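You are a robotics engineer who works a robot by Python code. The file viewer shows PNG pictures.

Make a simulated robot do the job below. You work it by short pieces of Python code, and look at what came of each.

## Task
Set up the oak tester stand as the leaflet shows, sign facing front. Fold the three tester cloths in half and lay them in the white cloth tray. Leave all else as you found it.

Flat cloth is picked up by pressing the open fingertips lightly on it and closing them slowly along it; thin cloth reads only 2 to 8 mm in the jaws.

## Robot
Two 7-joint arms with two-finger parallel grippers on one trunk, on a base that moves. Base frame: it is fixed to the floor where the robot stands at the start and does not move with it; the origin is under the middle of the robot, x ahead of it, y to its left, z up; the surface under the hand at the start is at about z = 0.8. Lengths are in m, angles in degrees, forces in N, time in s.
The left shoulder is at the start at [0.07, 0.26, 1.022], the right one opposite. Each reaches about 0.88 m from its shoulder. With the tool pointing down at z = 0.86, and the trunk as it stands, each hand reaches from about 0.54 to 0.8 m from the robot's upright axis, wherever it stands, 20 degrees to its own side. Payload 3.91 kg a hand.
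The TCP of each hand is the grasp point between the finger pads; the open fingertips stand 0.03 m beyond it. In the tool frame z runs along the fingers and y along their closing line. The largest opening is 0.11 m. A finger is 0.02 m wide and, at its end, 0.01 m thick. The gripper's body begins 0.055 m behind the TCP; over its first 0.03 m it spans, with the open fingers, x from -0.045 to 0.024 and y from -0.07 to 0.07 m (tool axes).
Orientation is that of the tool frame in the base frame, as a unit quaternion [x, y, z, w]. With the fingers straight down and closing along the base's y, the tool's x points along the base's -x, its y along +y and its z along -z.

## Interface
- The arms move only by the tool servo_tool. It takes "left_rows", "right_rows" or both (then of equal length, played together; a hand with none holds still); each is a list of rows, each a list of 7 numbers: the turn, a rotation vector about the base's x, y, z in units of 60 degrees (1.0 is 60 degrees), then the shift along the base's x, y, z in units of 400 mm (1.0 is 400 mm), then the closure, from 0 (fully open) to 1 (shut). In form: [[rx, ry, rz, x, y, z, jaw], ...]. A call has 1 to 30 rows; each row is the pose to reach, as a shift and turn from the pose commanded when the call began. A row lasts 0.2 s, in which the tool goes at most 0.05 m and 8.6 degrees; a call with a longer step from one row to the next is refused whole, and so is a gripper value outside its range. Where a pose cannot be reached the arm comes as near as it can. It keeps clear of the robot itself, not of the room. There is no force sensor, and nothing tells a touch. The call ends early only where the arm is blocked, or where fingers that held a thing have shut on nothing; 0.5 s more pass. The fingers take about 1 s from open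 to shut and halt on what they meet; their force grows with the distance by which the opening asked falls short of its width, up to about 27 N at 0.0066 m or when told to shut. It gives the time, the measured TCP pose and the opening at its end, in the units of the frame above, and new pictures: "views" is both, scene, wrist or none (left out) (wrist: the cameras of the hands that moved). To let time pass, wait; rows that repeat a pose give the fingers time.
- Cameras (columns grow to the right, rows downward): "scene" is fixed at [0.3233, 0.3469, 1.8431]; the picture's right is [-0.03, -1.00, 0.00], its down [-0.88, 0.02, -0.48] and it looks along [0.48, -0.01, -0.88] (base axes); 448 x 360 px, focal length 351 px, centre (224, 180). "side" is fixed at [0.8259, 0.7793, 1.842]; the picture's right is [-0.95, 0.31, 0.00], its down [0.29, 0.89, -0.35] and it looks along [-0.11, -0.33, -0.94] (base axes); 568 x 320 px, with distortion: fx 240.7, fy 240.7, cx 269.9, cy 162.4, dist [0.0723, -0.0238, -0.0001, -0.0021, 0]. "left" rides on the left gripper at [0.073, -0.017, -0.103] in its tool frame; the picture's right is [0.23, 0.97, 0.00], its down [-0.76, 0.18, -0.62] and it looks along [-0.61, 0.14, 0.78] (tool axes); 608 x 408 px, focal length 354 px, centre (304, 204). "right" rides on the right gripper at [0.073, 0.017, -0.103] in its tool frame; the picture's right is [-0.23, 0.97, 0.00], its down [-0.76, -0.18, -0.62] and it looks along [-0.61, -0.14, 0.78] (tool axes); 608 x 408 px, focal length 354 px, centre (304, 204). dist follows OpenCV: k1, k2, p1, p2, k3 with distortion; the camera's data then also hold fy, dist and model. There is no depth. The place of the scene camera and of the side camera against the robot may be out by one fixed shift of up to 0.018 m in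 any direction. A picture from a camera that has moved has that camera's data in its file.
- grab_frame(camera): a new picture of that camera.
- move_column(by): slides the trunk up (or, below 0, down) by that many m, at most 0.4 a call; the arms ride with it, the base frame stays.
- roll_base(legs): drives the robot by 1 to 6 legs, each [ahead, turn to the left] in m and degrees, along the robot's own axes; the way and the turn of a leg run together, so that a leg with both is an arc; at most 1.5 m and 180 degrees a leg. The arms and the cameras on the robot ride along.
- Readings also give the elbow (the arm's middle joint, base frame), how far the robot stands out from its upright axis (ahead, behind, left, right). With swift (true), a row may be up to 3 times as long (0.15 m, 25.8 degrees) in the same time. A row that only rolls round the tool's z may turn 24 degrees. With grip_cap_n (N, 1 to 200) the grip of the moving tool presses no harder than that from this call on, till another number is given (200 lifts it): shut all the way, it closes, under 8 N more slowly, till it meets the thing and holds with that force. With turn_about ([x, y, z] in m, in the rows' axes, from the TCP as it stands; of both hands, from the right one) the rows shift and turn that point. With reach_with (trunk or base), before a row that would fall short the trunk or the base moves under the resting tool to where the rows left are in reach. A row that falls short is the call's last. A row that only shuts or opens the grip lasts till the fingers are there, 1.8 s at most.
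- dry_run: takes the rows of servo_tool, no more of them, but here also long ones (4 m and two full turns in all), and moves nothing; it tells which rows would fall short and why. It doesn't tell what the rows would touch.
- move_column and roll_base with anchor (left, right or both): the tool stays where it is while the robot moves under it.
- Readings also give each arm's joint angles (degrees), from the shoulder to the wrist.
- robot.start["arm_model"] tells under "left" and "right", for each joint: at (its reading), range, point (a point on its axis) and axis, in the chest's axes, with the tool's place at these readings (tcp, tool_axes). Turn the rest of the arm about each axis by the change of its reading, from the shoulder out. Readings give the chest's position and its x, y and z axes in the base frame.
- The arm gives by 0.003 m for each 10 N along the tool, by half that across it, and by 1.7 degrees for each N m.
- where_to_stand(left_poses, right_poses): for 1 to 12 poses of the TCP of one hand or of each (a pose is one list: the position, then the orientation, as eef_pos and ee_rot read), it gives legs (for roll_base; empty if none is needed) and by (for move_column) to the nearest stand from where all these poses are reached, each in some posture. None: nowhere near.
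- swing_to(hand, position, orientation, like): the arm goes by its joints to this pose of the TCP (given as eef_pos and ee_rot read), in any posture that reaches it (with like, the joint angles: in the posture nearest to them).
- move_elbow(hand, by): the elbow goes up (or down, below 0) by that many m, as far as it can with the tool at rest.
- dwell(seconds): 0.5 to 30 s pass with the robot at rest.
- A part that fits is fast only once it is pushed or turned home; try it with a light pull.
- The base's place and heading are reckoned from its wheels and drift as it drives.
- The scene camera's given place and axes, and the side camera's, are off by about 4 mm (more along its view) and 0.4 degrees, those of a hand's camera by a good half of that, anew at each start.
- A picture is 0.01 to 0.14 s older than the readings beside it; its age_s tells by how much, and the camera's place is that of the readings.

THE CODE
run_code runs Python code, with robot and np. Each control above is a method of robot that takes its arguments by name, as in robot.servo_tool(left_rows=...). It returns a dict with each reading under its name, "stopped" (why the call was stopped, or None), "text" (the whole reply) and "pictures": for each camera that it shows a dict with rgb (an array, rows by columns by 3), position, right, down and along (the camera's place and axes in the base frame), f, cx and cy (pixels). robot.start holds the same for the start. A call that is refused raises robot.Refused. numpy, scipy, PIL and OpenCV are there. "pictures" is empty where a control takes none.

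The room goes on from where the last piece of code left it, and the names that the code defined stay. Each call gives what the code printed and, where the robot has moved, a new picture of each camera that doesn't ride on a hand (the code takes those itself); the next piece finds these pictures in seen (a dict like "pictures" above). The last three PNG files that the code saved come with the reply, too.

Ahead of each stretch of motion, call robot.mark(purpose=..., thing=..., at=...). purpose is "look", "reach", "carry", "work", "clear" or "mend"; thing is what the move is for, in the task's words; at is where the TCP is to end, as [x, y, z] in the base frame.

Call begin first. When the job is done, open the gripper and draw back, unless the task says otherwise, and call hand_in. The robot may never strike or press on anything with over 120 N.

Request:
begin()

```text
The code runs in /workdir/runs/start0.
time: 0.0
left_eef_pos: [0.4783, 0.4436, 1.066]
left_ee_rot: [-0.001, 1.0, 0.0, -0.001]
left_finger_gap: 0.1098
left_joint angles: [-23.6, 146.7, 26.5, 88.4, -80.0, 50.3, 118.8]
left_elbow: [0.225, 0.456, 1.308]
right_eef_pos: [0.5265, -0.0287, 0.9818]
right_ee_rot: [0.0, 1.0, 0.0, 0.0]
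right_finger_gap: 0.1098
right_joint angles: [142.6, -6.5, -138.0, 87.9, -35.1, 53.8, -171.3]
right_elbow: [0.315, -0.196, 1.305]
trunk travel left (down, up): [-0.532, 0.408]
robot x, y, heading: [0.002, 0.0025, 0.0]
stands out: [0.57, 0.28, 0.54, 0.32]
chest position: [0.0002, 0.0002, 1.0222]
chest axes: [[1.0, 0.0, -0.0002], [0.0, 1.0, -0.0002], [0.0002, 0.0002, 1.0]]
at 0 s; pictures: scene, side
```

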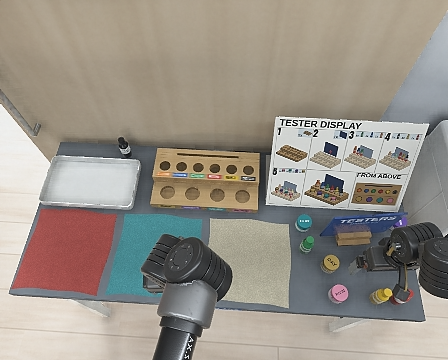

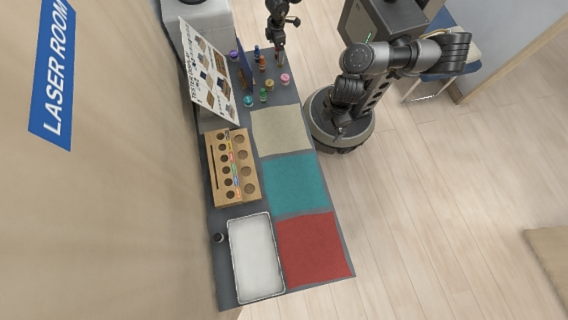

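```python
from PIL import Image
import cv2, json
print(robot.start.keys())
P={}
for c in ['scene','side','left','right']:
    r=robot.grab_frame(camera=c)
    p=r['pictures'][c]
    P[c]=p
    print(c,{k:v for k,v in p.items() if k!='rgb'})
    Image.fromarray(p['rgb']).save(f'{c}0.png')
def up(img,box,s,name):
    x0,y0,x1,y1=box
    im=cv2.resize(img[y0:y1,x0:x1],None,fx=s,fy=s,interpolation=cv2.INTER_CUBIC)
    Image.fromarray(im).save(name)
up(P['scene']['rgb'],(255,105,448,330),5,'a.png')
up(P['left']['rgb'],(0,0,608,408),2,'b.png')
up(P['right']['rgb'],(0,0,608,408),2,'c.png')
print(robot.start['arm_model'])
```

```text
dict_keys(['stopped', 'text', 'time', 'left_eef_pos', 'left_ee_rot', 'left_finger_gap', 'left_joint angles', 'left_elbow', 'right_eef_pos', 'right_ee_rot', 'right_finger_gap', 'right_joint angles', 'right_elbow', 'trunk travel left (down, up)', 'robot x, y, heading', 'stands out', 'chest position', 'chest axes', 'pictures', 'arm_model'])
scene {'position': array([0.3233, 0.3469, 1.8431]), 'right': array([-0.0284, -0.9996,  0.    ]), 'down': array([-0.879 ,  0.0249, -0.4762]), 'along': array([ 0.476 , -0.0135, -0.8794]), 'f': 350.8, 'cx': 224.0, 'cy': 180.0, 'age_s': 0.096}
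side {'position': array([0.8259, 0.7793, 1.842 ]), 'right': array([-0.9517,  0.3071,  0.    ]), 'down': array([ 0.288 ,  0.8926, -0.347 ]), 'along': array([-0.1065, -0.3302, -0.9379]), 'f': 240.7, 'cx': 269.9, 'cy': 162.4, 'fy': 240.7, 'dist': array([ 0.0723, -0.0238, -0.0001, -0.0021,  0.    ]), 'model': 'radial', 'age_s': 0.102}
left {'position': array([0.4069, 0.428 , 1.1691]), 'right': array([-2.262e-01,  9.741e-01,  6.000e-04]), 'down': array([0.7623, 0.1767, 0.6226]), 'along': array([ 0.6063,  0.1413, -0.7825]), 'f': 353.5, 'cx': 304.0, 'cy': 204.0, 'age_s': 0.12}
right {'position': array([ 0.4545, -0.012 ,  1.0849]), 'right': array([ 2.290e-01,  9.735e-01, -1.000e-04]), 'down': array([ 0.7609, -0.179 ,  0.6237]), 'along': array([ 0.6071, -0.1428, -0.7816]), 'f': 353.5, 'cx': 304.0, 'cy': 204.0, 'age_s': 0.096}
{'left': {'at': [-23.58, 146.69, 26.46, 88.37, -80.02, 50.32, 118.81], 'range': [[-66.0, 170.0], [-23.0, 147.0], [-147.0, 147.0], [2.0, 144.0], [-84.0, 84.0], [-115.0, 115.0], [-172.0, 172.0]], 'point': [[0.0698, 0.1876, 0.0001], [0.0698, 0.26, 0.0001], [0.1078, 0.3223, 0.0871], [0.2248, 0.4562, 0.2858], [0.4496, 0.3908, 0.2837], [0.4782, 0.4431, 0.2342], [0.4781, 0.4432, 0.1792]], 'axis': [[0.0, -1.0, -0.0002], [0.9165, 0.0001, -0.3999], [-0.3342, -0.5491, -0.766], [0.2117, 0.7483, -0.6287], [-0.308, -0.5594, -0.7695], [-0.8768, 0.4808, 0.0014], [0.0013, -0.0005, 1.0]], 'slides': [False, False, False, False, False, False, False], 'tcp': [0.478, 0.4432, 0.0442], 'tool_axes': [[-1.0, -0.0012, 0.0013], [-0.0012, 1.0, 0.0005], [-0.0013, 0.0005, -1.0]]}, 'right': {'at': [142.57, -6.54, -137.96, 87.94, -35.13, 53.78, -171.27], 'range': [[-66.0, 170.0], [-23.0, 147.0], [-147.0, 147.0], [2.0, 144.0], [-84.0, 84.0], [-115.0, 115.0], [-172.0, 172.0]], 'point': [[0.0698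, -0.188, 0.0], [0.0698, -0.2603, 0.0], [0.1384, -0.2474, 0.0896], [0.3151, -0.1966, 0.2827], [0.4643, -0.0386, 0.1957], [0.5262, -0.0291, 0.1499], [0.5262, -0.0291, 0.0949]], 'axis': [[0.0, -1.0, -0.0002], [0.7942, 0.0001, -0.6077], [0.6037, 0.1138, 0.789], [-0.5832, 0.7378, 0.3398], [0.5838, 0.0898, 0.807], [-0.1519, 0.9884, 0.0], [0.0003, 0.0, -1.0]], 'slides': [False, False, False, False, False, False, False], 'tcp': [0.5262, -0.0291, -0.0401], 'tool_axes': [[-1.0, -0.0001, -0.0003], [-0.0001, 1.0, 0.0], [0.0003, 0.0, -1.0]]}}
at 0 s; pictures: a.png, b.png, c.png
```

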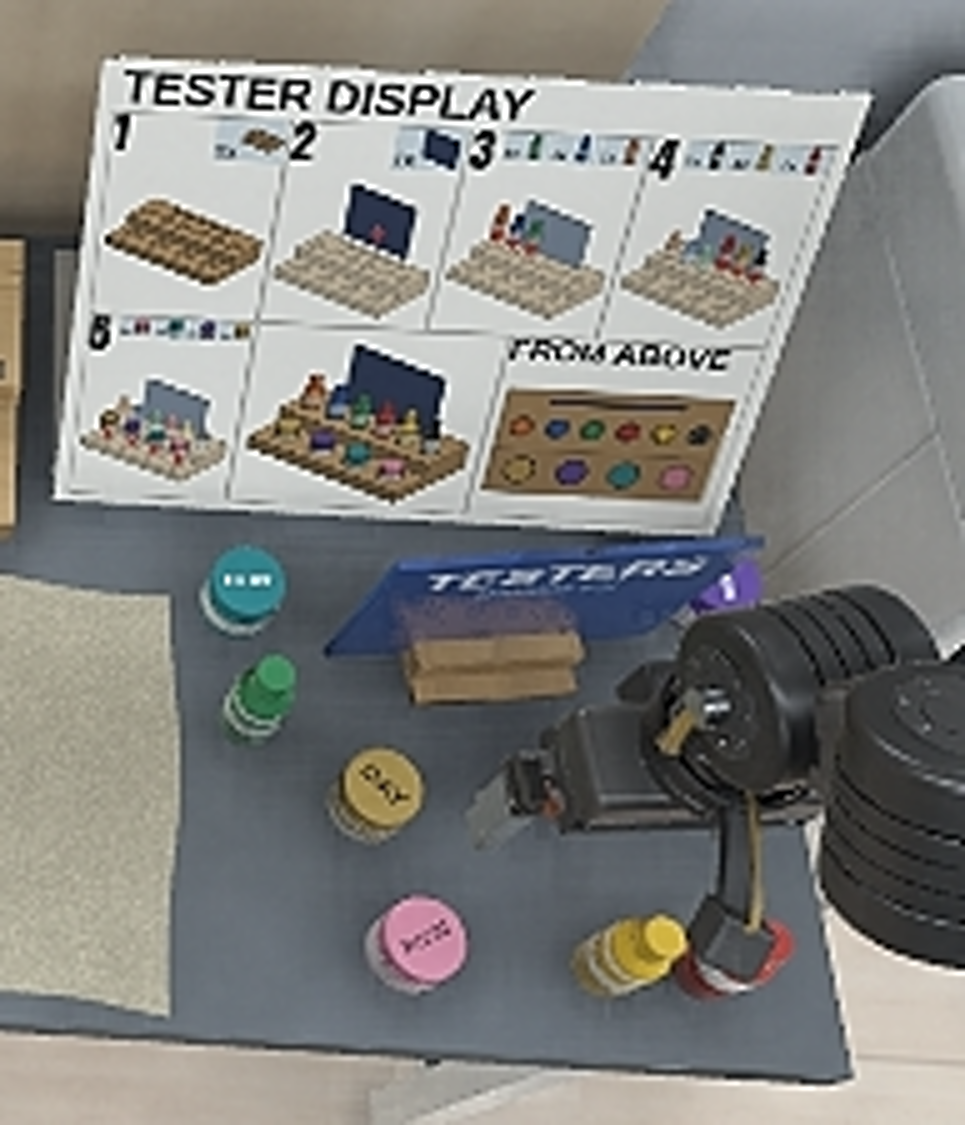

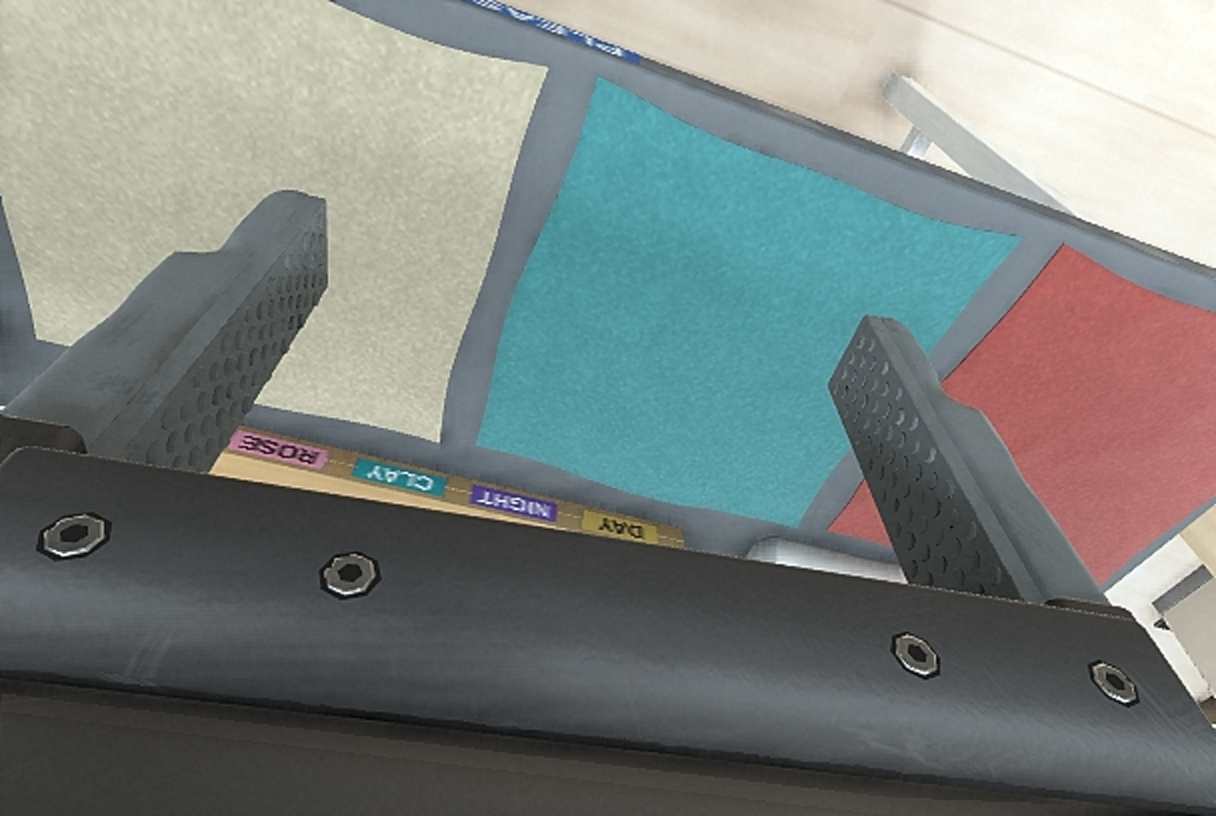

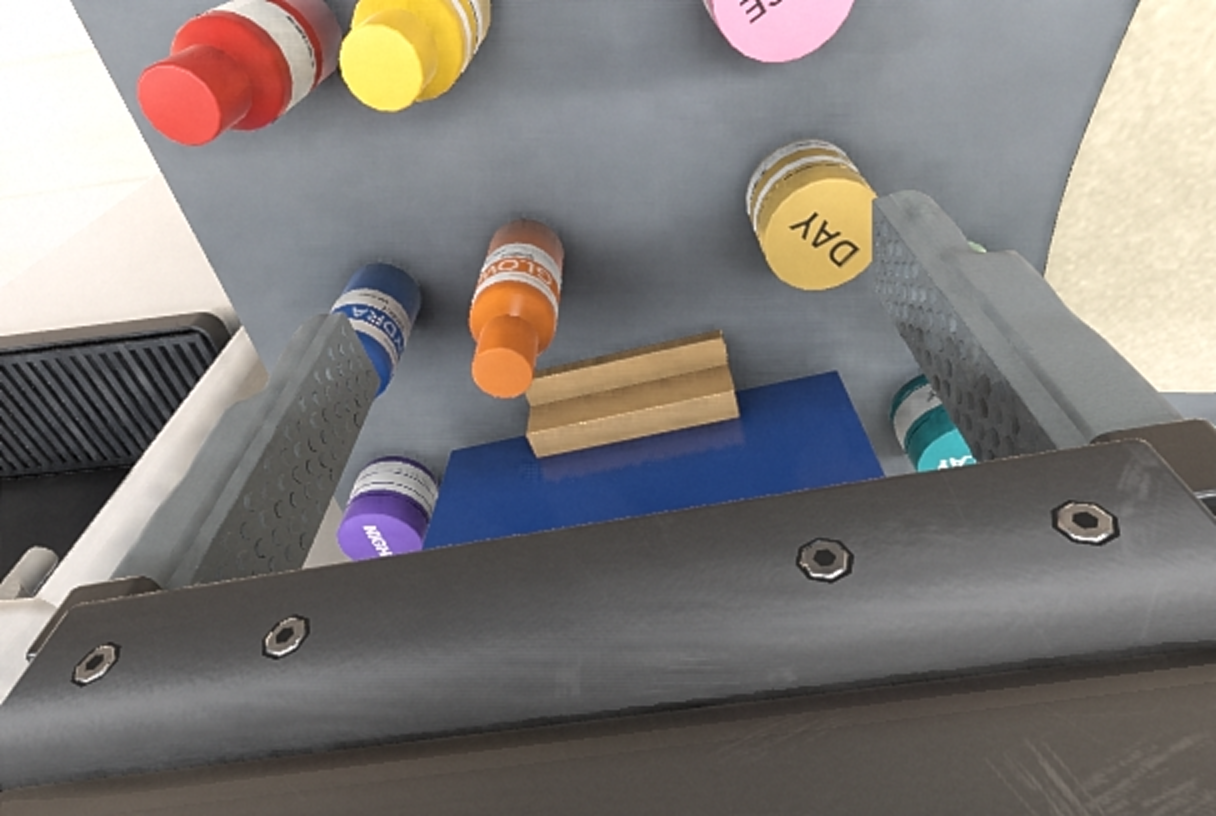

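```python
def avg(c,n=6):
    ims=[robot.grab_frame(camera=c)['pictures'][c] for i in range(n)]
    p=dict(ims[0]); p['rgb']=np.clip(np.mean([i['rgb'].astype(float) for i in ims],0),0,255).round().astype(np.uint8)
    return p
P={c:avg(c) for c in P}
P0=dict(P)
up(P['scene']['rgb'],(100,125,275,225),7,'a.png')
up(P['side']['rgb'],(170,0,330,140),7,'b.png')
up(P['side']['rgb'],(185,115,365,320),6,'c.png')
```

```text
at 0 s; pictures: a.png, b.png, c.png
```

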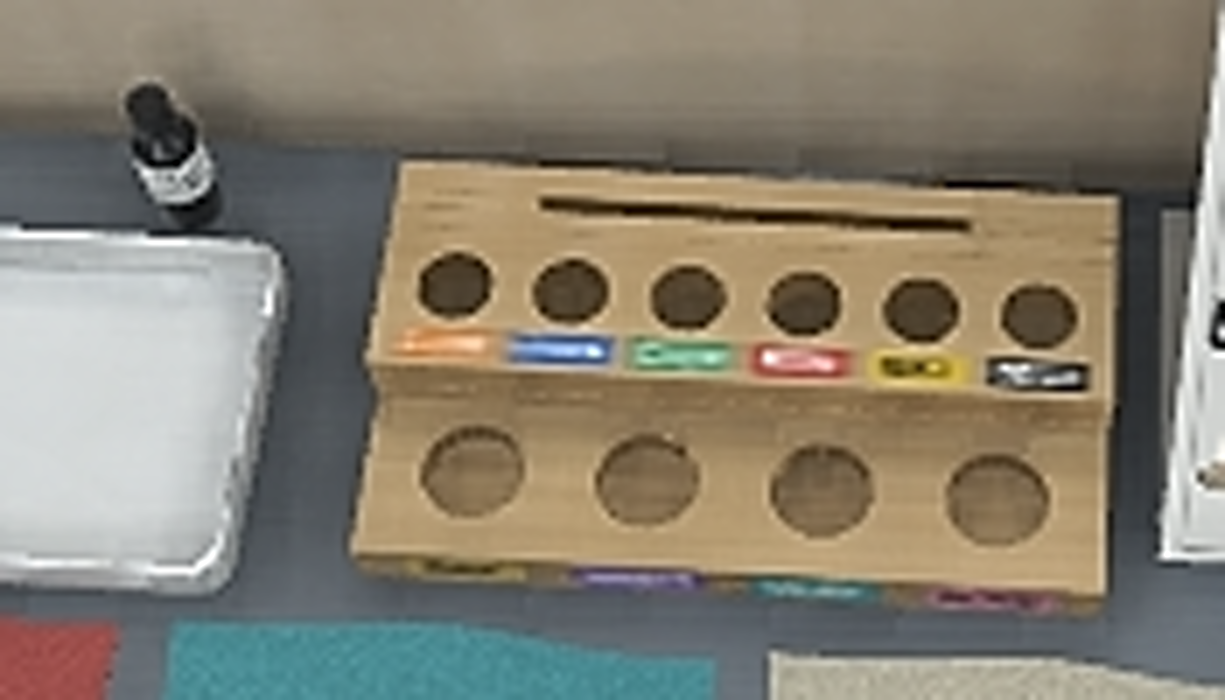

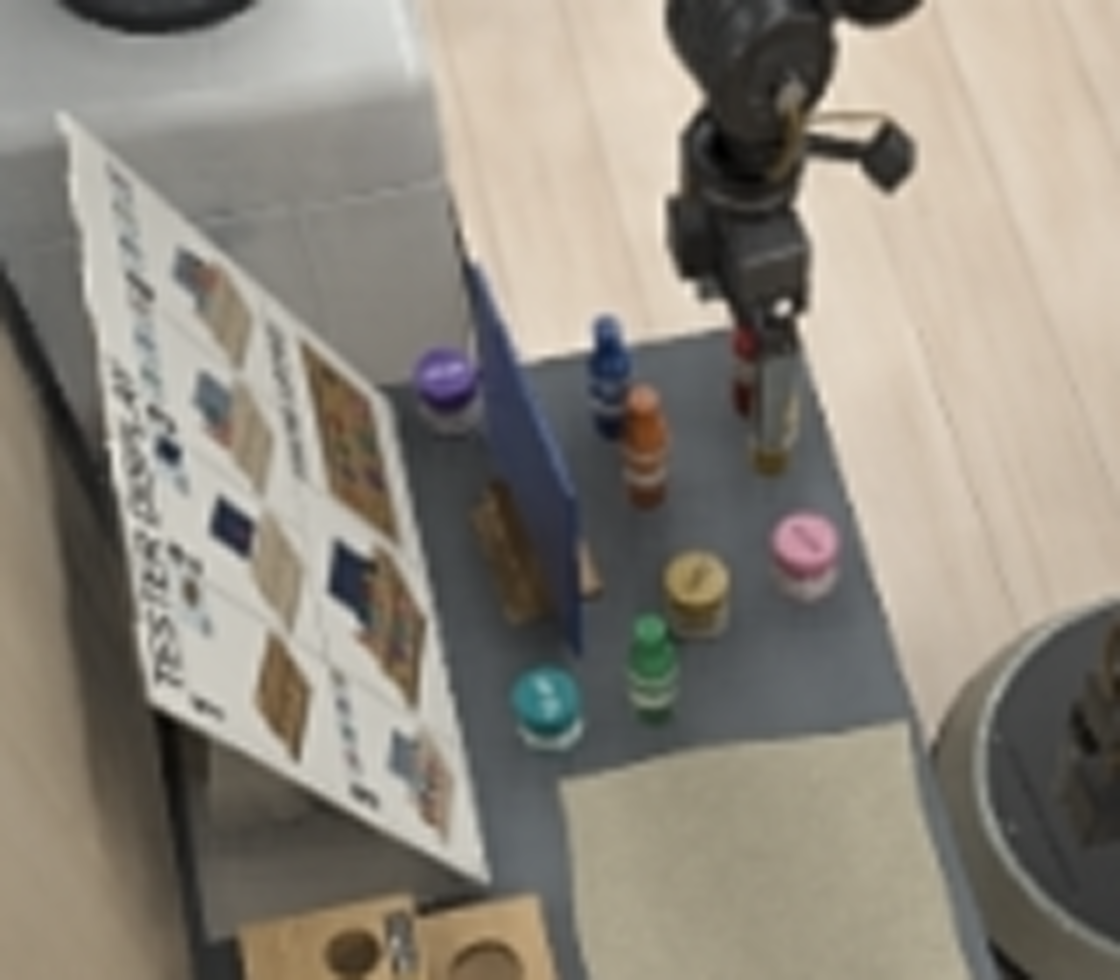

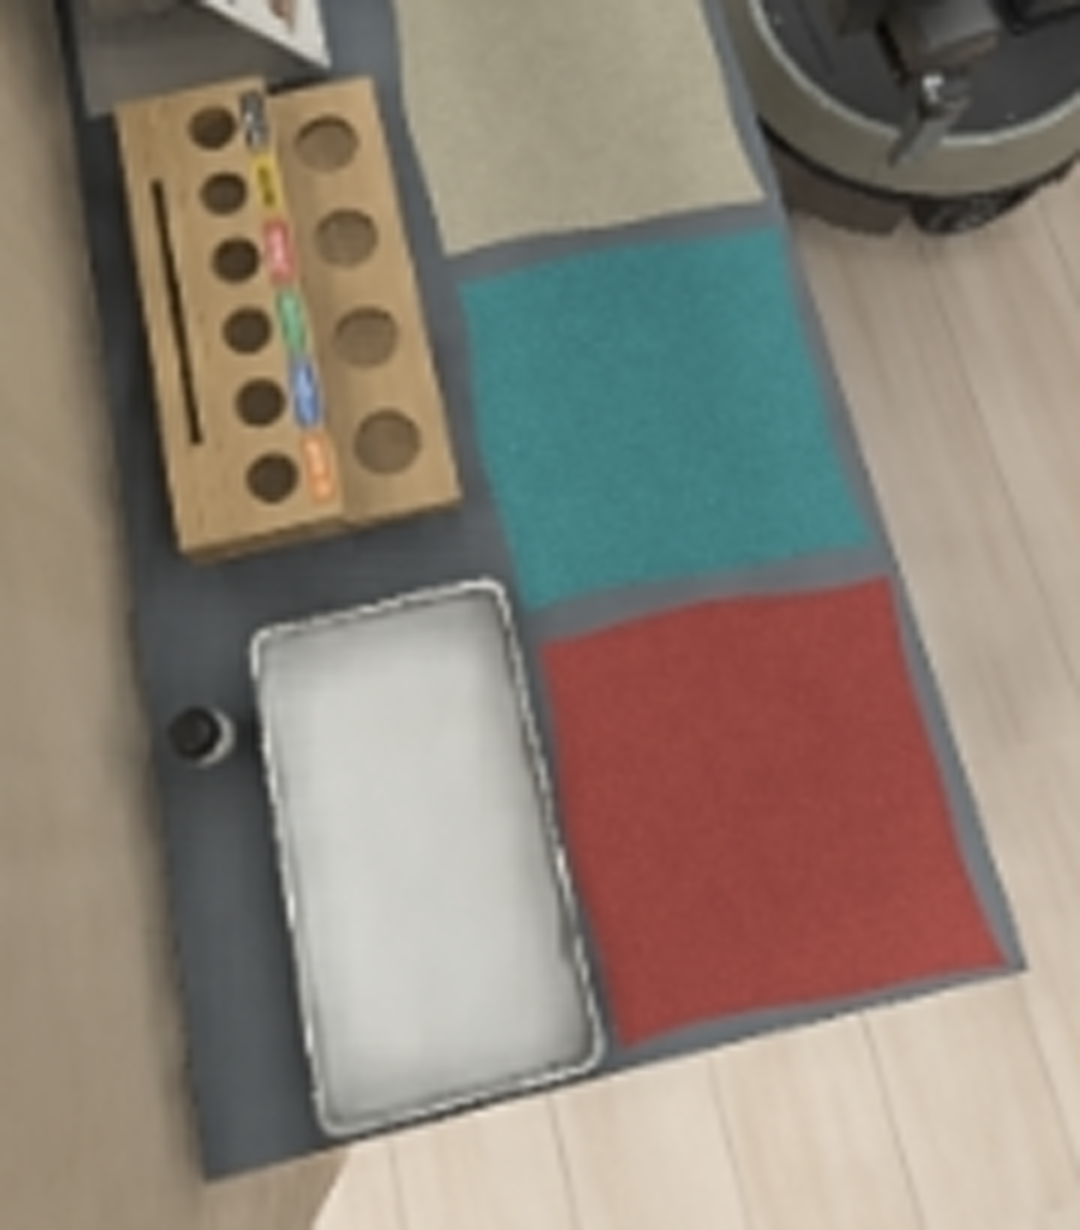

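```python
from scipy.spatial.transform import Rotation as Rot
np.set_printoptions(precision=4,suppress=True,linewidth=150)
def ray(p,u,v):
    x=(u-p['cx'])/p['f']; y=(v-p['cy'])/p.get('fy',p['f'])
    if 'dist' in p:
        x,y=cv2.undistortPoints(np.array([[[x,y]]],float),np.eye(3),np.array(p['dist']))[0,0]
    d=x*np.array(p['right'])+y*np.array(p['down'])+np.array(p['along'])
    return np.array(p['position'],float),d/np.linalg.norm(d)
def proj(p,X):
    X=np.atleast_2d(np.array(X,float))-p['position']
    c=np.stack([X@p['right'],X@p['down'],X@p['along']],1)
    x=c[:,0]/c[:,2]; y=c[:,1]/c[:,2]
    if 'dist' in p:
        k1,k2,p1,p2,k3=p['dist']; r2=x*x+y*y; g=1+k1*r2+k2*r2**2+k3*r2**3
        x,y=x*g+2*p1*x*y+p2*(r2+2*x*x), y*g+p1*(r2+2*y*y)+2*p2*x*y
    return np.stack([p['cx']+p['f']*x,p['cy']+p.get('fy',p['f'])*y],1)
def onz(p,u,v,z):
    o,d=ray(p,u,v); return o+d*(z-o[2])/d[2]
def tri(*rs):
    A=np.zeros((3,3));b=np.zeros(3)
    for o,d in rs:
        M=np.eye(3)-np.outer(d,d);A+=M;b+=M@o
    X=np.linalg.solve(A,b)
    return X,[round(float(np.linalg.norm(np.cross(X-o,d))),4) for o,d in rs]
sa=lambda u,v:(100+u/7,125+v/7)
sc=lambda u,v:(185+u/6,115+v/6)
sb=lambda u,v:(170+u/7,0+v/7)
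s5=lambda u,v:(255+u/5,105+v/5)
pairs={'BL':((402,160),(180,551)),'BR':((1119,197),(115,104)),'UFL':((367,355),(342,513)),'UFR':((1116,402),(262,76)),'LFL':((352,552),(461,495)),'LFR':((1105,594),(372,76)),
'h0':((456,285),(272,477)),'h1':((571,291),(260,402)),'h2':((688,297),(247,330)),'h3':((805,304),(235,260)),'h4':((922,310),(223,192)),'h5':((1039,316),(212,128)),
'j0':((473,471),(387,441)),'j1':((647,480),(366,336)),'j2':((822,490),(346,238)),'j3':((998,500),(326,143)),'s0':((540,204),(196,444)),'s1':((972,226),(157,181)),'blackcap':((147,102),(193,733)),
'tealBL':((171,622),(527,612)),'tealBR':((716,660),(459,285)),'beigeBL':((769,652),(446,256)),'redBR':((120,625),(541,646))}
for k,(a,b) in pairs.items():
    print(k,*tri(ray(P['scene'],*sa(*a)),ray(P['side'],*sc(*b))))
print()
tp={'pink':((423,940),(804,541),None),'day':((384,787),(697,578),(817,229)),'teal':((248,582),(547,697),None),'green':((277,673),(650,631),None),'purple':(None,(446,374),(382,533)),
'yellow':((665,935),None,(381,67)),'orange':(None,(644,398),(502,371)),'signL':((398,563),(573,499),None),'signR':((765,540),(474,263),None),'signBL':((325,655),(578,655),(836,371))}
for k,(a,b,c) in tp.items():
    rs=[]
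    if a: rs.append(ray(P['scene'],*s5(*a)))
    if b: rs.append(ray(P['side'],*sb(*b)))
    if c: rs.append(ray(P['right'],c[0]/2,c[1]/2))
    print(k,*tri(*rs))
    if len(rs)==3: print('   fixed only',*tri(*rs[:2]))
print()
for k,(a,b,c) in {'tealBL':((171,622),(527,612),(797,528)),'tealBR':((716,660),(459,285),(476,446)),'beigeBL':((769,652),(446,256),(440,443))}.items():
    X,_=tri(ray(P['scene'],*sa(*a)),ray(P['side'],*sc(*b)))
    print(k,X,onz(P['left'],c[0]/2,c[1]/2,0.8),onz(P['left'],c[0]/2,c[1]/2,X[2]))
up(P['scene']['rgb'],(0,140,300,320),4,'a.png')
up(P['scene']['rgb'],(265,115,435,215),8,'b.png')
```

```text
BL [0.983  0.5498 0.8637] [0.0014, 0.0014]
BR [0.9509 0.2095 0.8664] [0.0016, 0.0016]
UFL [0.8736 0.5589 0.8676] [0.0004, 0.0004]
UFR [0.8409 0.2196 0.8668] [0.0013, 0.0013]
LFL [0.7916 0.5655 0.8336] [0.0013, 0.0013]
LFR [0.7599 0.2281 0.8369] [0.0011, 0.0011]
h0 [0.912  0.5203 0.8648] [0.0013, 0.0013]
h1 [0.9064 0.4667 0.8662] [0.0014, 0.0014]
h2 [0.9019 0.4126 0.8659] [0.0015, 0.0015]
h3 [0.8968 0.3585 0.8661] [0.0018, 0.0018]
h4 [0.8917 0.3045 0.8672] [0.0021, 0.0021]
h5 [0.8869 0.2511 0.867 ] [0.0018, 0.0018]
j0 [0.8303 0.5125 0.8352] [0.0014, 0.0014]
j1 [0.8229 0.4326 0.8364] [0.0015, 0.0015]
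j2 [0.8161 0.353  0.8352] [0.0014, 0.0014]
j3 [0.8091 0.2727 0.8351] [0.0018, 0.0018]
s0 [0.9552 0.4824 0.8658] [0.0019, 0.0019]
s1 [0.9361 0.28   0.8665] [0.001, 0.001]
blackcap [0.9976 0.6672 0.8924] [0.0012, 0.0012]
tealBL [0.7715 0.6524 0.805 ] [0.0004, 0.0004]
tealBR [0.745  0.4036 0.8066] [0.0002, 0.0002]
beigeBL [0.7474 0.3792 0.8093] [0.0007, 0.0007]
redBR [0.7701 0.6765 0.8045] [0.0007, 0.0007]

pink [0.5012 0.0232 0.8504] [0.0022, 0.0022]
day [0.5818 0.0323 0.8507] [0.0025, 0.005, 0.0073]
   fixed only [0.5848 0.0313 0.8532] [0.0015, 0.0015]
teal [0.7129 0.0906 0.8493] [0.0014, 0.0014]
green [0.6388 0.0946 0.8971] [0.0008, 0.0008]
purple [ 0.7045 -0.1984  0.8407] [0.0081, 0.0081]
yellow [ 0.4707 -0.0423  0.9949] [0.0024, 0.0024]
orange [ 0.583  -0.0828  0.8976] [0.0073, 0.0073]
signL [0.6712 0.0426 0.9756] [0.0004, 0.0004]
signR [ 0.679  -0.1563  0.9768] [0.0013, 0.0013]
signBL [0.6748 0.0435 0.8147] [0.0018, 0.0061, 0.0079]
   fixed only [0.6775 0.0408 0.8157] [0.0022, 0.0022]

tealBL [0.7715 0.6524 0.805 ] [0.7752 0.6635 0.8   ] [0.7702 0.6603 0.805 ]
tealBR [0.745  0.4036 0.8066] [0.7466 0.4127 0.8   ] [0.7405 0.413  0.8066]
beigeBL [0.7474 0.3792 0.8093] [0.7495 0.388  0.8   ] [0.7409 0.389  0.8093]
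at 0 s; pictures: a.png, b.png
```

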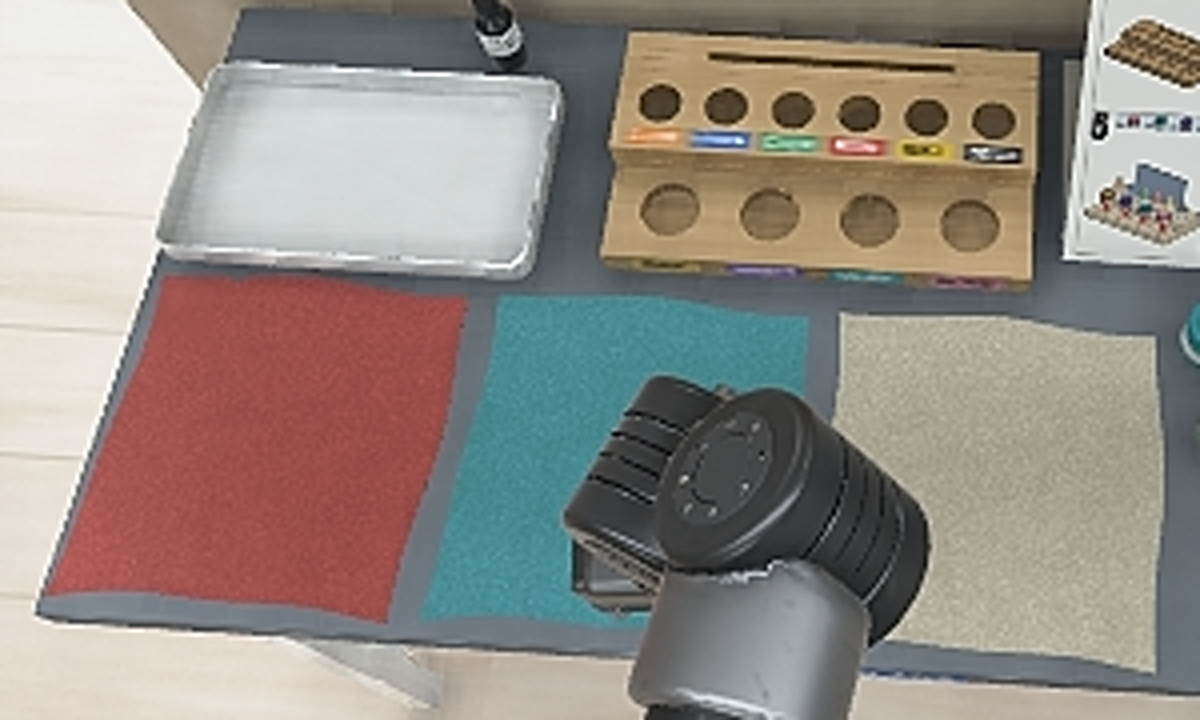

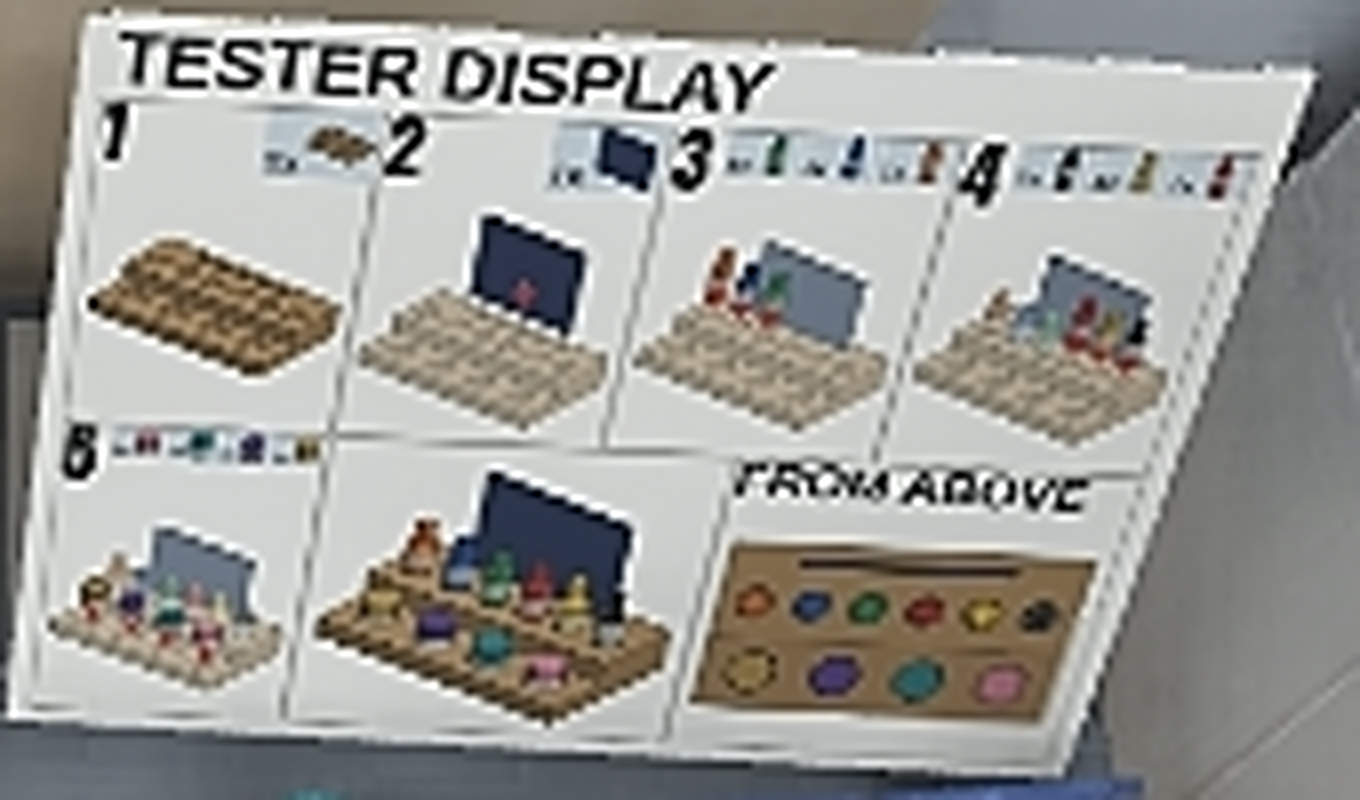

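```python
AM=robot.start['arm_model']
def rotm(a,t):
    K=np.array([[0,-a[2],a[1]],[a[2],0,-a[0]],[-a[1],a[0],0]]);return np.eye(3)+np.sin(t)*K+(1-np.cos(t))*K@K
class Arm:
    def __init__(s,h):
        m=AM[h]; s.q0=np.radians(m['at']); s.rng=np.radians(m['range']); s.pt=np.array(m['point']); s.ax=np.array(m['axis']); s.ax/=np.linalg.norm(s.ax,axis=1)[:,None]
        s.tcp=np.array(m['tcp']); s.R=np.array(m['tool_axes']).T
        u,_,vt=np.linalg.svd(s.R); s.R=u@vt
    def fk(s,q):
        R=np.eye(3);t=np.zeros(3);pts=[];axs=[]
        for i in range(7):
            p=R@s.pt[i]+t; a=R@s.ax[i]; pts.append(p);axs.append(a)
            Ri=rotm(a,q[i]-s.q0[i]); R=Ri@R; t=Ri@(t-p)+p
        return R@s.tcp+t,R@s.R,np.array(pts),np.array(axs)
    def ik(s,p,R,q,it=60,mar=np.radians(3),center=0.0):
        q=np.array(q,float);lo=s.rng[:,0]+mar;hi=s.rng[:,1]-mar
        for k in range(it):
            x,Rc,pts,axs=s.fk(q)
            e=np.r_[p-x,0.3*Rot.from_matrix(R@Rc.T).as_rotvec()]
            if np.linalg.norm(e)<3e-4 and (center==0 or k>8): break
            J=np.vstack([np.cross(axs,x-pts).T,0.3*axs.T])
            free=np.ones(7,bool)
            for _ in range(3):
                Jf=J*free
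                Ji=Jf.T@np.linalg.inv(Jf@Jf.T+1e-4*np.eye(6))
                dq=Ji@e
                if center and k<8:
                    g=-(2*(q-(lo+hi)/2)/(hi-lo))**3
                    dq+=center*(np.eye(7)-Ji@Jf)@(g*free)
                bad=((q<=lo+1e-6)&(dq<0))|((q>=hi-1e-6)&(dq>0))
                if not bad.any():break
                free&=~bad
            m=np.abs(dq).max()
            if m>0.35:dq*=0.35/m
            q=np.clip(q+dq,lo,hi)
        x,Rc,pts,axs=s.fk(q)
        return q,np.linalg.norm(np.r_[p-x,0.3*Rot.from_matrix(R@Rc.T).as_rotvec()])
A={h:Arm(h) for h in ['left','right']}
for h in A:
    a=A[h]; best=0
    for q4 in range(2,144,10):
        q=a.q0.copy();q[3]=np.radians(q4)
        x,R,pts,axs=a.fk(q); print(q4,round(np.linalg.norm(pts[5]-pts[1]),3),end='; ')
    print()
    x,R,pts,axs=a.fk(np.zeros(7));print(x,R,pts,axs,sep='\n')
for u,v in [(110,317),(75,300),(329,331),(375,319),(329,322)]: print(u,v,onz(P['scene'],u,v,0.03))
print('left foot',onz(P['left'],890/2,85/2,0.04),onz(P['left'],1050/2,200/2,0.04), tri(ray(P['left'],897/2,82/2),ray(P['scene'],110,312)))
for u,v in [(9,293),(425,321),(61,142)]: print('table',onz(P['scene'],u,v,0.805))
for u,v in [(1027,968),(207,1180)]: print('table',onz(P['side'],*sc(u,v),0.805))
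up(P['side']['rgb'],(270,0,500,180),5,'a.png')
up(P['scene']['rgb'],(0,260,448,360),3,'b.png')
```

```text
2 0.63; 12 0.632; 22 0.629; 32 0.623; 42 0.611; 52 0.596; 62 0.576; 72 0.552; 82 0.525; 92 0.493; 102 0.459; 112 0.422; 122 0.383; 132 0.342; 142 0.3; 
[ 0.07    0.26   -0.8778]
[[-1.      0.      0.0003]
 [ 0.      1.      0.0001]
 [-0.0003  0.0001 -1.    ]]
[[ 0.0698  0.1876  0.0001]
 [ 0.0698  0.26    0.0001]
 [ 0.0699  0.2601 -0.1135]
 [ 0.1009  0.2601 -0.3783]
 [ 0.0699  0.2601 -0.6104]
 [ 0.07    0.2601 -0.6878]
 [ 0.0699  0.2601 -0.7428]]
[[ 0.     -1.     -0.0002]
 [ 1.      0.      0.0001]
 [-0.0001 -0.0001  1.    ]
 [-0.     -1.     -0.0001]
 [ 1.     -0.      0.0002]
 [ 0.     -1.     -0.0001]
 [-0.0003 -0.0001  1.    ]]
2 0.676; 12 0.678; 22 0.675; 32 0.667; 42 0.654; 52 0.636; 62 0.613; 72 0.585; 82 0.554; 92 0.518; 102 0.479; 112 0.436; 122 0.39; 132 0.342; 142 0.292; 
[ 0.0697 -0.2601 -0.878 ]
[[-1.      0.      0.0001]
 [ 0.      1.      0.0003]
 [-0.0001  0.0003 -1.    ]]
[[ 0.0698 -0.188   0.    ]
 [ 0.0698 -0.2603 -0.    ]
 [ 0.0698 -0.2603 -0.1136]
 [ 0.1008 -0.2603 -0.3784]
 [ 0.0698 -0.2602 -0.6104]
 [ 0.0697 -0.2602 -0.688 ]
 [ 0.0698 -0.2602 -0.743 ]]
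[[ 0.     -1.     -0.0002]
 [-1.     -0.     -0.0001]
 [ 0.0001  0.0003 -1.    ]
 [ 0.0001 -1.     -0.0003]
 [-1.     -0.0001 -0.0001]
 [ 0.     -1.     -0.0002]
 [ 0.0001  0.0003 -1.    ]]
110 317 [0.5649 0.8933 0.03  ]
75 300 [0.6492 1.0768 0.03  ]
329 331 [ 0.4723 -0.158   0.03  ]
375 319 [ 0.5193 -0.3897  0.03  ]
329 322 [ 0.5122 -0.1648  0.03  ]
left foot [0.5845 0.9034 0.04  ] [0.6883 1.2448 0.04  ] (array([0.5605, 0.8486, 0.1871]), [0.0044, 0.0044])
table [0.5346 0.9572 0.805 ]
table [ 0.4265 -0.2117  0.805 ]
table [1.0562 0.909  0.805 ]
table [0.5354 0.9605 0.805 ]
table [1.0617 0.912  0.805 ]
at 0 s; pictures: a.png, b.png
```

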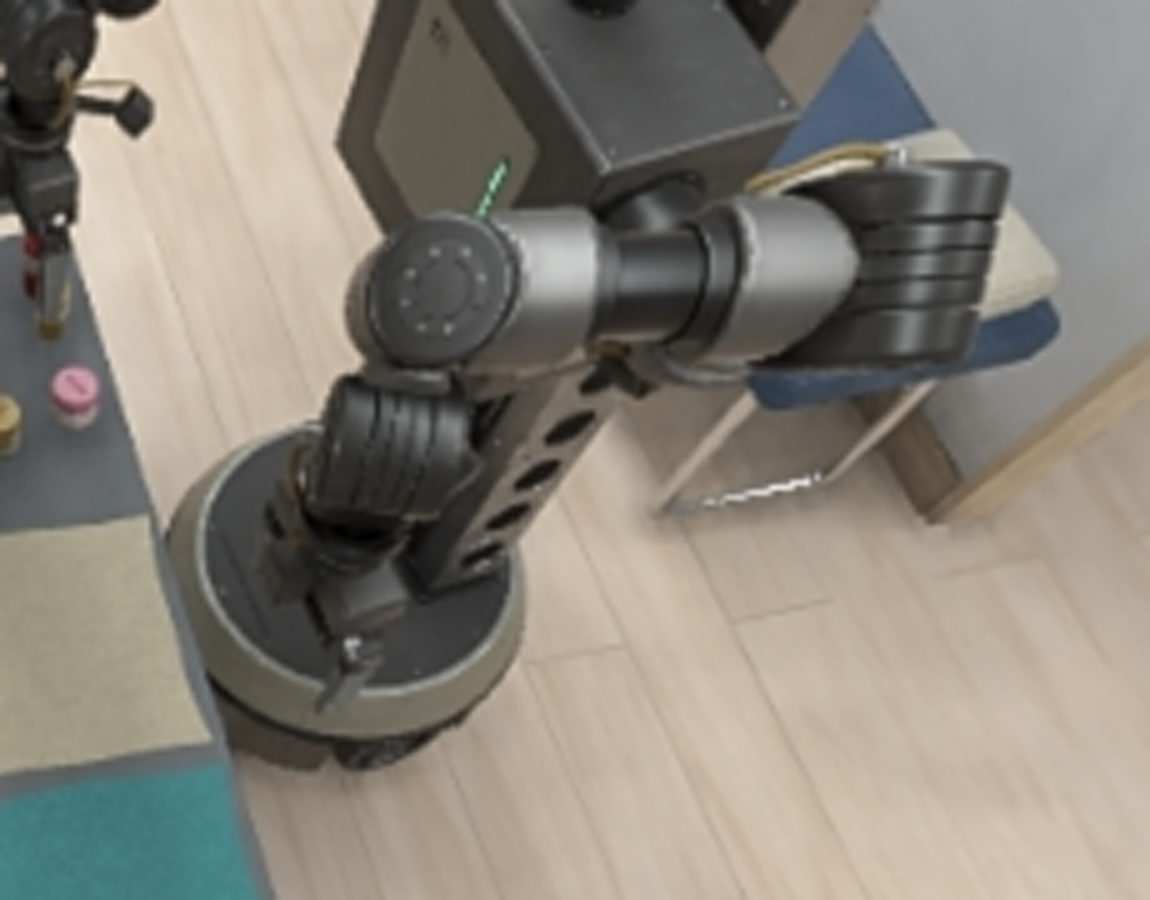

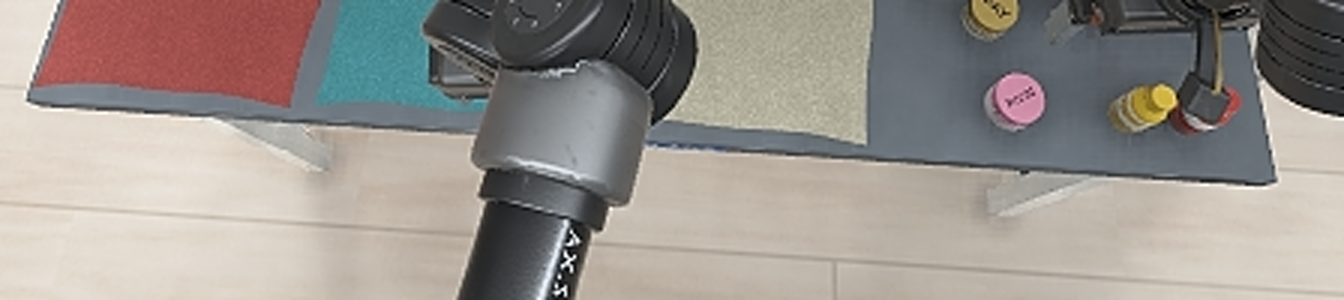

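```python
R0=np.diag([-1.,1,-1])
def Rz(d): return Rot.from_euler('z',d,degrees=True).as_matrix()
def Ry(d): return Rot.from_euler('y',d,degrees=True).as_matrix()
def Rx(d): return Rot.from_euler('x',d,degrees=True).as_matrix()
def ori(psi,tilt=0): return Rz(psi)@Ry(-tilt)@R0
TY=-5.3
def cori(h,lean=0,yaw=TY): return Rz(yaw)@Ry(-lean)@Rz(90 if h=='right' else -90)@R0
rng=np.random.default_rng(0)
seeds=[np.radians(s) for s in [[60,40,0,80,0,-60,0],[100,50,-80,80,0,50,-90],[100,50,80,80,0,50,90],[40,80,-60,80,30,-40,0],[40,80,60,80,-30,-40,0],[140,10,-130,80,-30,50,-150],[140,10,130,80,30,50,150]]]
def best(h,p,R,st,all=False):
    bx,by,hd,tz=st
    Rb=Rz(hd); pl=Rb.T@(np.array(p)-[bx,by,tz]); Rl=Rb.T@R
    a=A[h]; out=[]
    for s in seeds:
        q,e=a.ik(pl,Rl,s,it=40,center=0.3)
        if e<1e-3:
            m=np.degrees(np.minimum(q-a.rng[:,0],a.rng[:,1]-q)); m[3]-=10
            x,_,pts,_=a.fk(q)
            el=Rb@pts[3]+[bx,by,tz]
            if el[2]>0.95: out.append((round(m.min(),1),np.degrees(q).round(0),el.round(2)))
    out.sort(key=lambda t:-t[0])
    return out if all else (out[0] if out else (-1,None,None))
K=[('signpick','right',(0.675,-0.048,0.96),ori(92)),('signplace','right',(0.945,0.39,0.99),ori(84.7)),('signplace-','right',(0.945,0.39,0.99),ori(-95.3)),
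('greenpick','right',(0.64,0.104,0.89),ori(-20,22)),('redpick','right',(0.48,-0.16,0.89),ori(-50,22)),('yellowpick','right',(0.49,-0.1,0.89),ori(-50,22)),('bluepick','right',(0.6,-0.14,0.89),ori(-40,22)),
('h0','right',(0.912,0.529,0.93),ori(0,22)),('h4','right',(0.892,0.31,0.93),ori(-5,22)),('night','right',(0.71,-0.19,0.86),ori(-30,0)),('rose','right',(0.5,0.03,0.86),ori(-30,0)),('j0','right',(0.83,0.52,0.88),ori(-5,0)),
('black','left',(0.998,0.676,0.89),ori(-5,22)),('h5','left',(0.887,0.26,0.93),ori(-25,22)),
('beigeR','right',(0.61,0.18,0.83),cori('right')),('beigeL','left',(0.62,0.35,0.83),cori('left')),('redR','right',(0.66,0.72,0.83),cori('right')),('redL','left',(0.67,0.89,0.83),cori('left')),
('trayR','right',(0.9,0.69,0.95),cori('right',30)),('trayL','left',(0.92,0.86,0.95),cori('left',30)),('trayR2','right',(0.8,0.7,0.85),cori('right',40))]
import time
for st in [(0.25,0.5,0,1.2),(0.22,0.45,0,1.15),(0.25,0.55,0,1.25)]:
    t=time.time();print(st)
    for n,h,p,R in K: print('  ',n,*best(h,p,R,st))
    print(time.time()-t)
```

```text
(0.25, 0.5, 0, 1.2)
   signpick 28.3 [114.   7. 116. 105.  56.  16.  66.] [0.66 0.16 1.34]
   signplace 3.1 [  77.  -16.  -24.   21.   69. -112. -131.] [0.68 0.36 1.15]
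   signplace- 3.2 [  77.  -16.  -24.   21.   69. -112.   49.] [0.68 0.36 1.15]
   greenpick -5.1 [114.   1. 143. 139.  39. -38. 169.] [0.68 0.22 1.33]
   redpick 11.6 [ 52. 113. -87. 122. -43. -23. 146.] [ 0.23 -0.12  1.27]
   yellowpick 1.3 [136.  46. 125. 133.  24. -31. 159.] [ 0.5  -0.05  1.37]
   bluepick 20.6 [ 43.  98. -64. 113. -56. -21. 144.] [ 0.31 -0.14  1.23]
   h0 6.7 [  49.  -16.  -29.   69.    1. -100.   32.] [0.61 0.36 0.99]
   h4 -1 None None
   night 3.2 [ 78.  66. -87.  49. -81.   2. 104.] [ 0.5  -0.09  1.16]
   rose -3.6 [112.  22. 133. 138.  38. -18. 157.] [0.65 0.08 1.31]
   j0 -1 None None
   black 19.4 [ 51.  -4.  -4.  59. -19. -88.  19.] [0.63 0.73 0.99]
   h5 -1 None None
   beigeR 3.1 [  83.   52. -108.  131.  -75.  -18.   82.] [ 0.57 -0.04  1.16]
   beigeL -1 None None
   redR -1 None None
   redL 11.9 [100. -11. 130. 116.  51.  -7.  76.] [0.69 0.71 1.24]
   trayR -1 None None
   trayL 17.8 [ 84.  47. -83.  85. -66. -20.  28.] [0.6  1.01 1.18]
   trayR2 -1 None None
2.179882764816284
(0.22, 0.45, 0, 1.15)
   signpick 22.3 [120.  -1. 117. 107.  57.  22.  73.] [0.62 0.17 1.33]
   signplace 6.7 [  81.  -16.   -0.   24.   -8. -106.  -61.] [0.65 0.3  1.13]
   signplace- 5.9 [  81.  -17.   -4.   24.    4. -106.  109.] [0.65 0.3  1.12]
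   greenpick -6.8 [ 122.   42. -142.  141.  -60.  -27. -162.] [ 0.55 -0.05  1.28]
   redpick 1.4 [141.  36. 120. 133.  25. -23. 163.] [ 0.48 -0.06  1.36]
   yellowpick -1 None None
   bluepick 3.4 [ 94.  90. -95. 120. -81. -21. 158.] [ 0.32 -0.19  1.15]
   h0 -1 None None
   h4 -1 None None
   night 4.2 [  97.   64. -109.   63.  -80.    9.  119.] [ 0.48 -0.14  1.16]
   rose -1 None None
   j0 -1 None None
   black 23.6 [ 61.   1.   2.  49. -32. -88.  26.] [0.64 0.72 0.99]
   h5 -1 None None
   beigeR 2.8 [ 103.   39. -124.  131.  -64.   -9.   93.] [ 0.6  -0.03  1.2 ]
   beigeL -1 None None
   redR -1 None None
   redL 17.3 [105.  -6. 125. 110.  54.   4.  74.] [0.66 0.7  1.23]
   trayR -1 None None
   trayL 17.8 [110.  -5. 125.  76.  56.  -2. 102.] [0.65 0.7  1.27]
   trayR2 -1 None None
2.303260564804077
(0.25, 0.55, 0, 1.25)
   signpick 28.4 [108.  16. 119.  94.  55.  15.  68.] [0.66 0.16 1.35]
   signplace 10.4 [  95.   -8. -136.   23.  -74.   44.   41.] [0.69 0.36 1.26]
   signplace- 3.2 [ 102.   -4. -144.   42.  -56.   47. -120.] [0.69 0.33 1.3 ]
   greenpick 4.3 [ 58.  75. -79. 130. -72. -39. 159.] [ 0.43 -0.07  1.19]
   redpick 24.9 [ 41. 108. -90. 109. -27. -18. 138.] [ 0.26 -0.08  1.32]
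   yellowpick 14.4 [ 41. 107. -87. 120. -32. -28. 146.] [ 0.27 -0.08  1.31]
   bluepick 33.2 [ 25.  96. -58. 101. -41. -16. 134.] [ 0.33 -0.09  1.27]
   h0 11.8 [ 43. -11. -30.  73.  10. -97.  22.] [0.59 0.38 1.  ]
   h4 10.9 [  33.    2.   -8.   93.    5. -104.    7.] [0.55 0.28 0.95]
   night 16.7 [ 38.  39.  45.  45. -33. -98.   6.] [0.51 0.04 1.04]
   rose 9.1 [ 37.  92. -71. 125. -60. -17. 148.] [ 0.34 -0.09  1.24]
   j0 -1 None None
   black 15.5 [ 50.  -8. -11.  51.  -2. -80.  10.] [0.63 0.75 1.03]
   h5 -1 None None
   beigeR 11.5 [ 93. -11. 135. 123.  49. -20.  82.] [0.7  0.34 1.25]
   beigeL -1 None None
   redR -1 None None
   redL 7.0 [ 95. -16. 137. 114.  45. -12.  84.] [0.69 0.73 1.26]
   trayR -1 None None
   trayL 21.2 [ 79.  41. -83.  85. -63. -26.  30.] [0.62 1.04 1.19]
   trayR2 6.7 [ 49. -16. -73.  63. -35. -84.  22.] [0.6  0.42 1.03]
1.9281091690063477
at 0 s; pictures: none, as the robot has not moved
```

```python
G7=np.radians(np.arange(-170,171,5.));G6=np.radians(np.arange(-114,115,3.))
def allik(h,p,R):
    """all postures (chest frame pose)"""
    sg=1 if h=='left' else -1
    S=np.array([0.0698,0.26*sg,0]); W=p-0.19*R[:,2]
    z=R[:,2]
    # frame before J7: F6 = R * R0^T * Rz(-q7) ; columns are images of chest axes at zero
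    F=R@R0.T
    c,s=np.cos(G7),np.sin(G7)
    ex=c[:,None]*F[:,0]-s[:,None]*F[:,1]; ey=s[:,None]*F[:,0]+c[:,None]*F[:,1]; ez=F[:,2]
    def ev(ex,ey,q6):
        c6,s6=np.cos(q6)[...,None],np.sin(q6)[...,None]
        x5=c6*ex-s6*ez; z5=s6*ex+c6*ez
        d=S-(W+0.0775*z5); a=(d*x5).sum(-1); perp=d-a[...,None]*x5; b=np.linalg.norm(perp,axis=-1)
        return np.hypot(a-0.031,b-0.232)-0.3796,x5,z5,perp/b[...,None],a,b
    f=ev(ex[:,None],ey[:,None],G6[None,:])[0]
    i,j=np.nonzero(f[:,:-1]*f[:,1:]<0)
    if len(i)==0: return np.zeros((0,7)),np.zeros((0,3))
    q6=G6[j]+(G6[j+1]-G6[j])*f[i,j]/(f[i,j]-f[i,j+1]); q7=G7[i]
    _,x5,z5,z4,a,b=ev(ex[i],ey[i],q6); y5=ey[i]
    q5=sg*np.arctan2((z4*y5).sum(1),(z4*z5).sum(1))
    y4=np.cross(z4,x5)
    E=W+0.0775*z5+0.232*z4+0.031*x5
    q4=np.arctan2(a-0.031,b-0.232)-np.arctan2(-0.031,0.3783)
    x3=np.cos(q4)[:,None]*x5-np.sin(q4)[:,None]*z4; z3=np.sin(q4)[:,None]*x5+np.cos(q4)[:,None]*z4
    M=np.stack([x3,y4,z3],-1)
    e=Rot.from_matrix(M).as_euler('YXZ')
    out=[];Es=[]
    for alt in (0,1):
        ee=e.copy()
        if alt: ee=np.stack([e[:,0]+np.pi,np.pi-e[:,1],e[:,2]+np.pi],1)
        q1=(-ee[:,0]+np.pi/2)%(2*np.pi)-np.pi/2; q2=(sg*ee[:,1]+np.pi)%(2*np.pi)-np.pi; q3=(ee[:,2]+np.pi)%(2*np.pi)-np.pi
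        out.append(np.stack([q1,q2,q3,q4,q5,q6,q7],1));Es.append(E)
    Q=np.vstack(out);Es=np.vstack(Es)
    r=A[h].rng; ok=((Q>=r[:,0])&(Q<=r[:,1])).all(1)
    return np.degrees(Q[ok]),Es[ok]
import warnings; warnings.filterwarnings('ignore')
for h in A:
    Q,E=allik(h,A[h].tcp,A[h].R)
    print(len(Q),np.max([np.linalg.norm(A[h].fk(np.radians(q))[0]-A[h].tcp) for q in Q]) if len(Q) else None, Q[np.argmin(np.abs(Q-AM[h]['at']).sum(1))].round(),AM[h]['at'])
```

```text
2 0.0002842316954648842 [157.   1. 142.  96.  29.  62. 170.] [-23.58, 146.69, 26.46, 88.37, -80.02, 50.32, 118.81]
3 0.7244291807332652 [ 130.   -1.  114.   81.  -73.   43. -170.] [142.57, -6.54, -137.96, 87.94, -35.13, 53.78, -171.27]
at 0 s; pictures: none, as the robot has not moved
```

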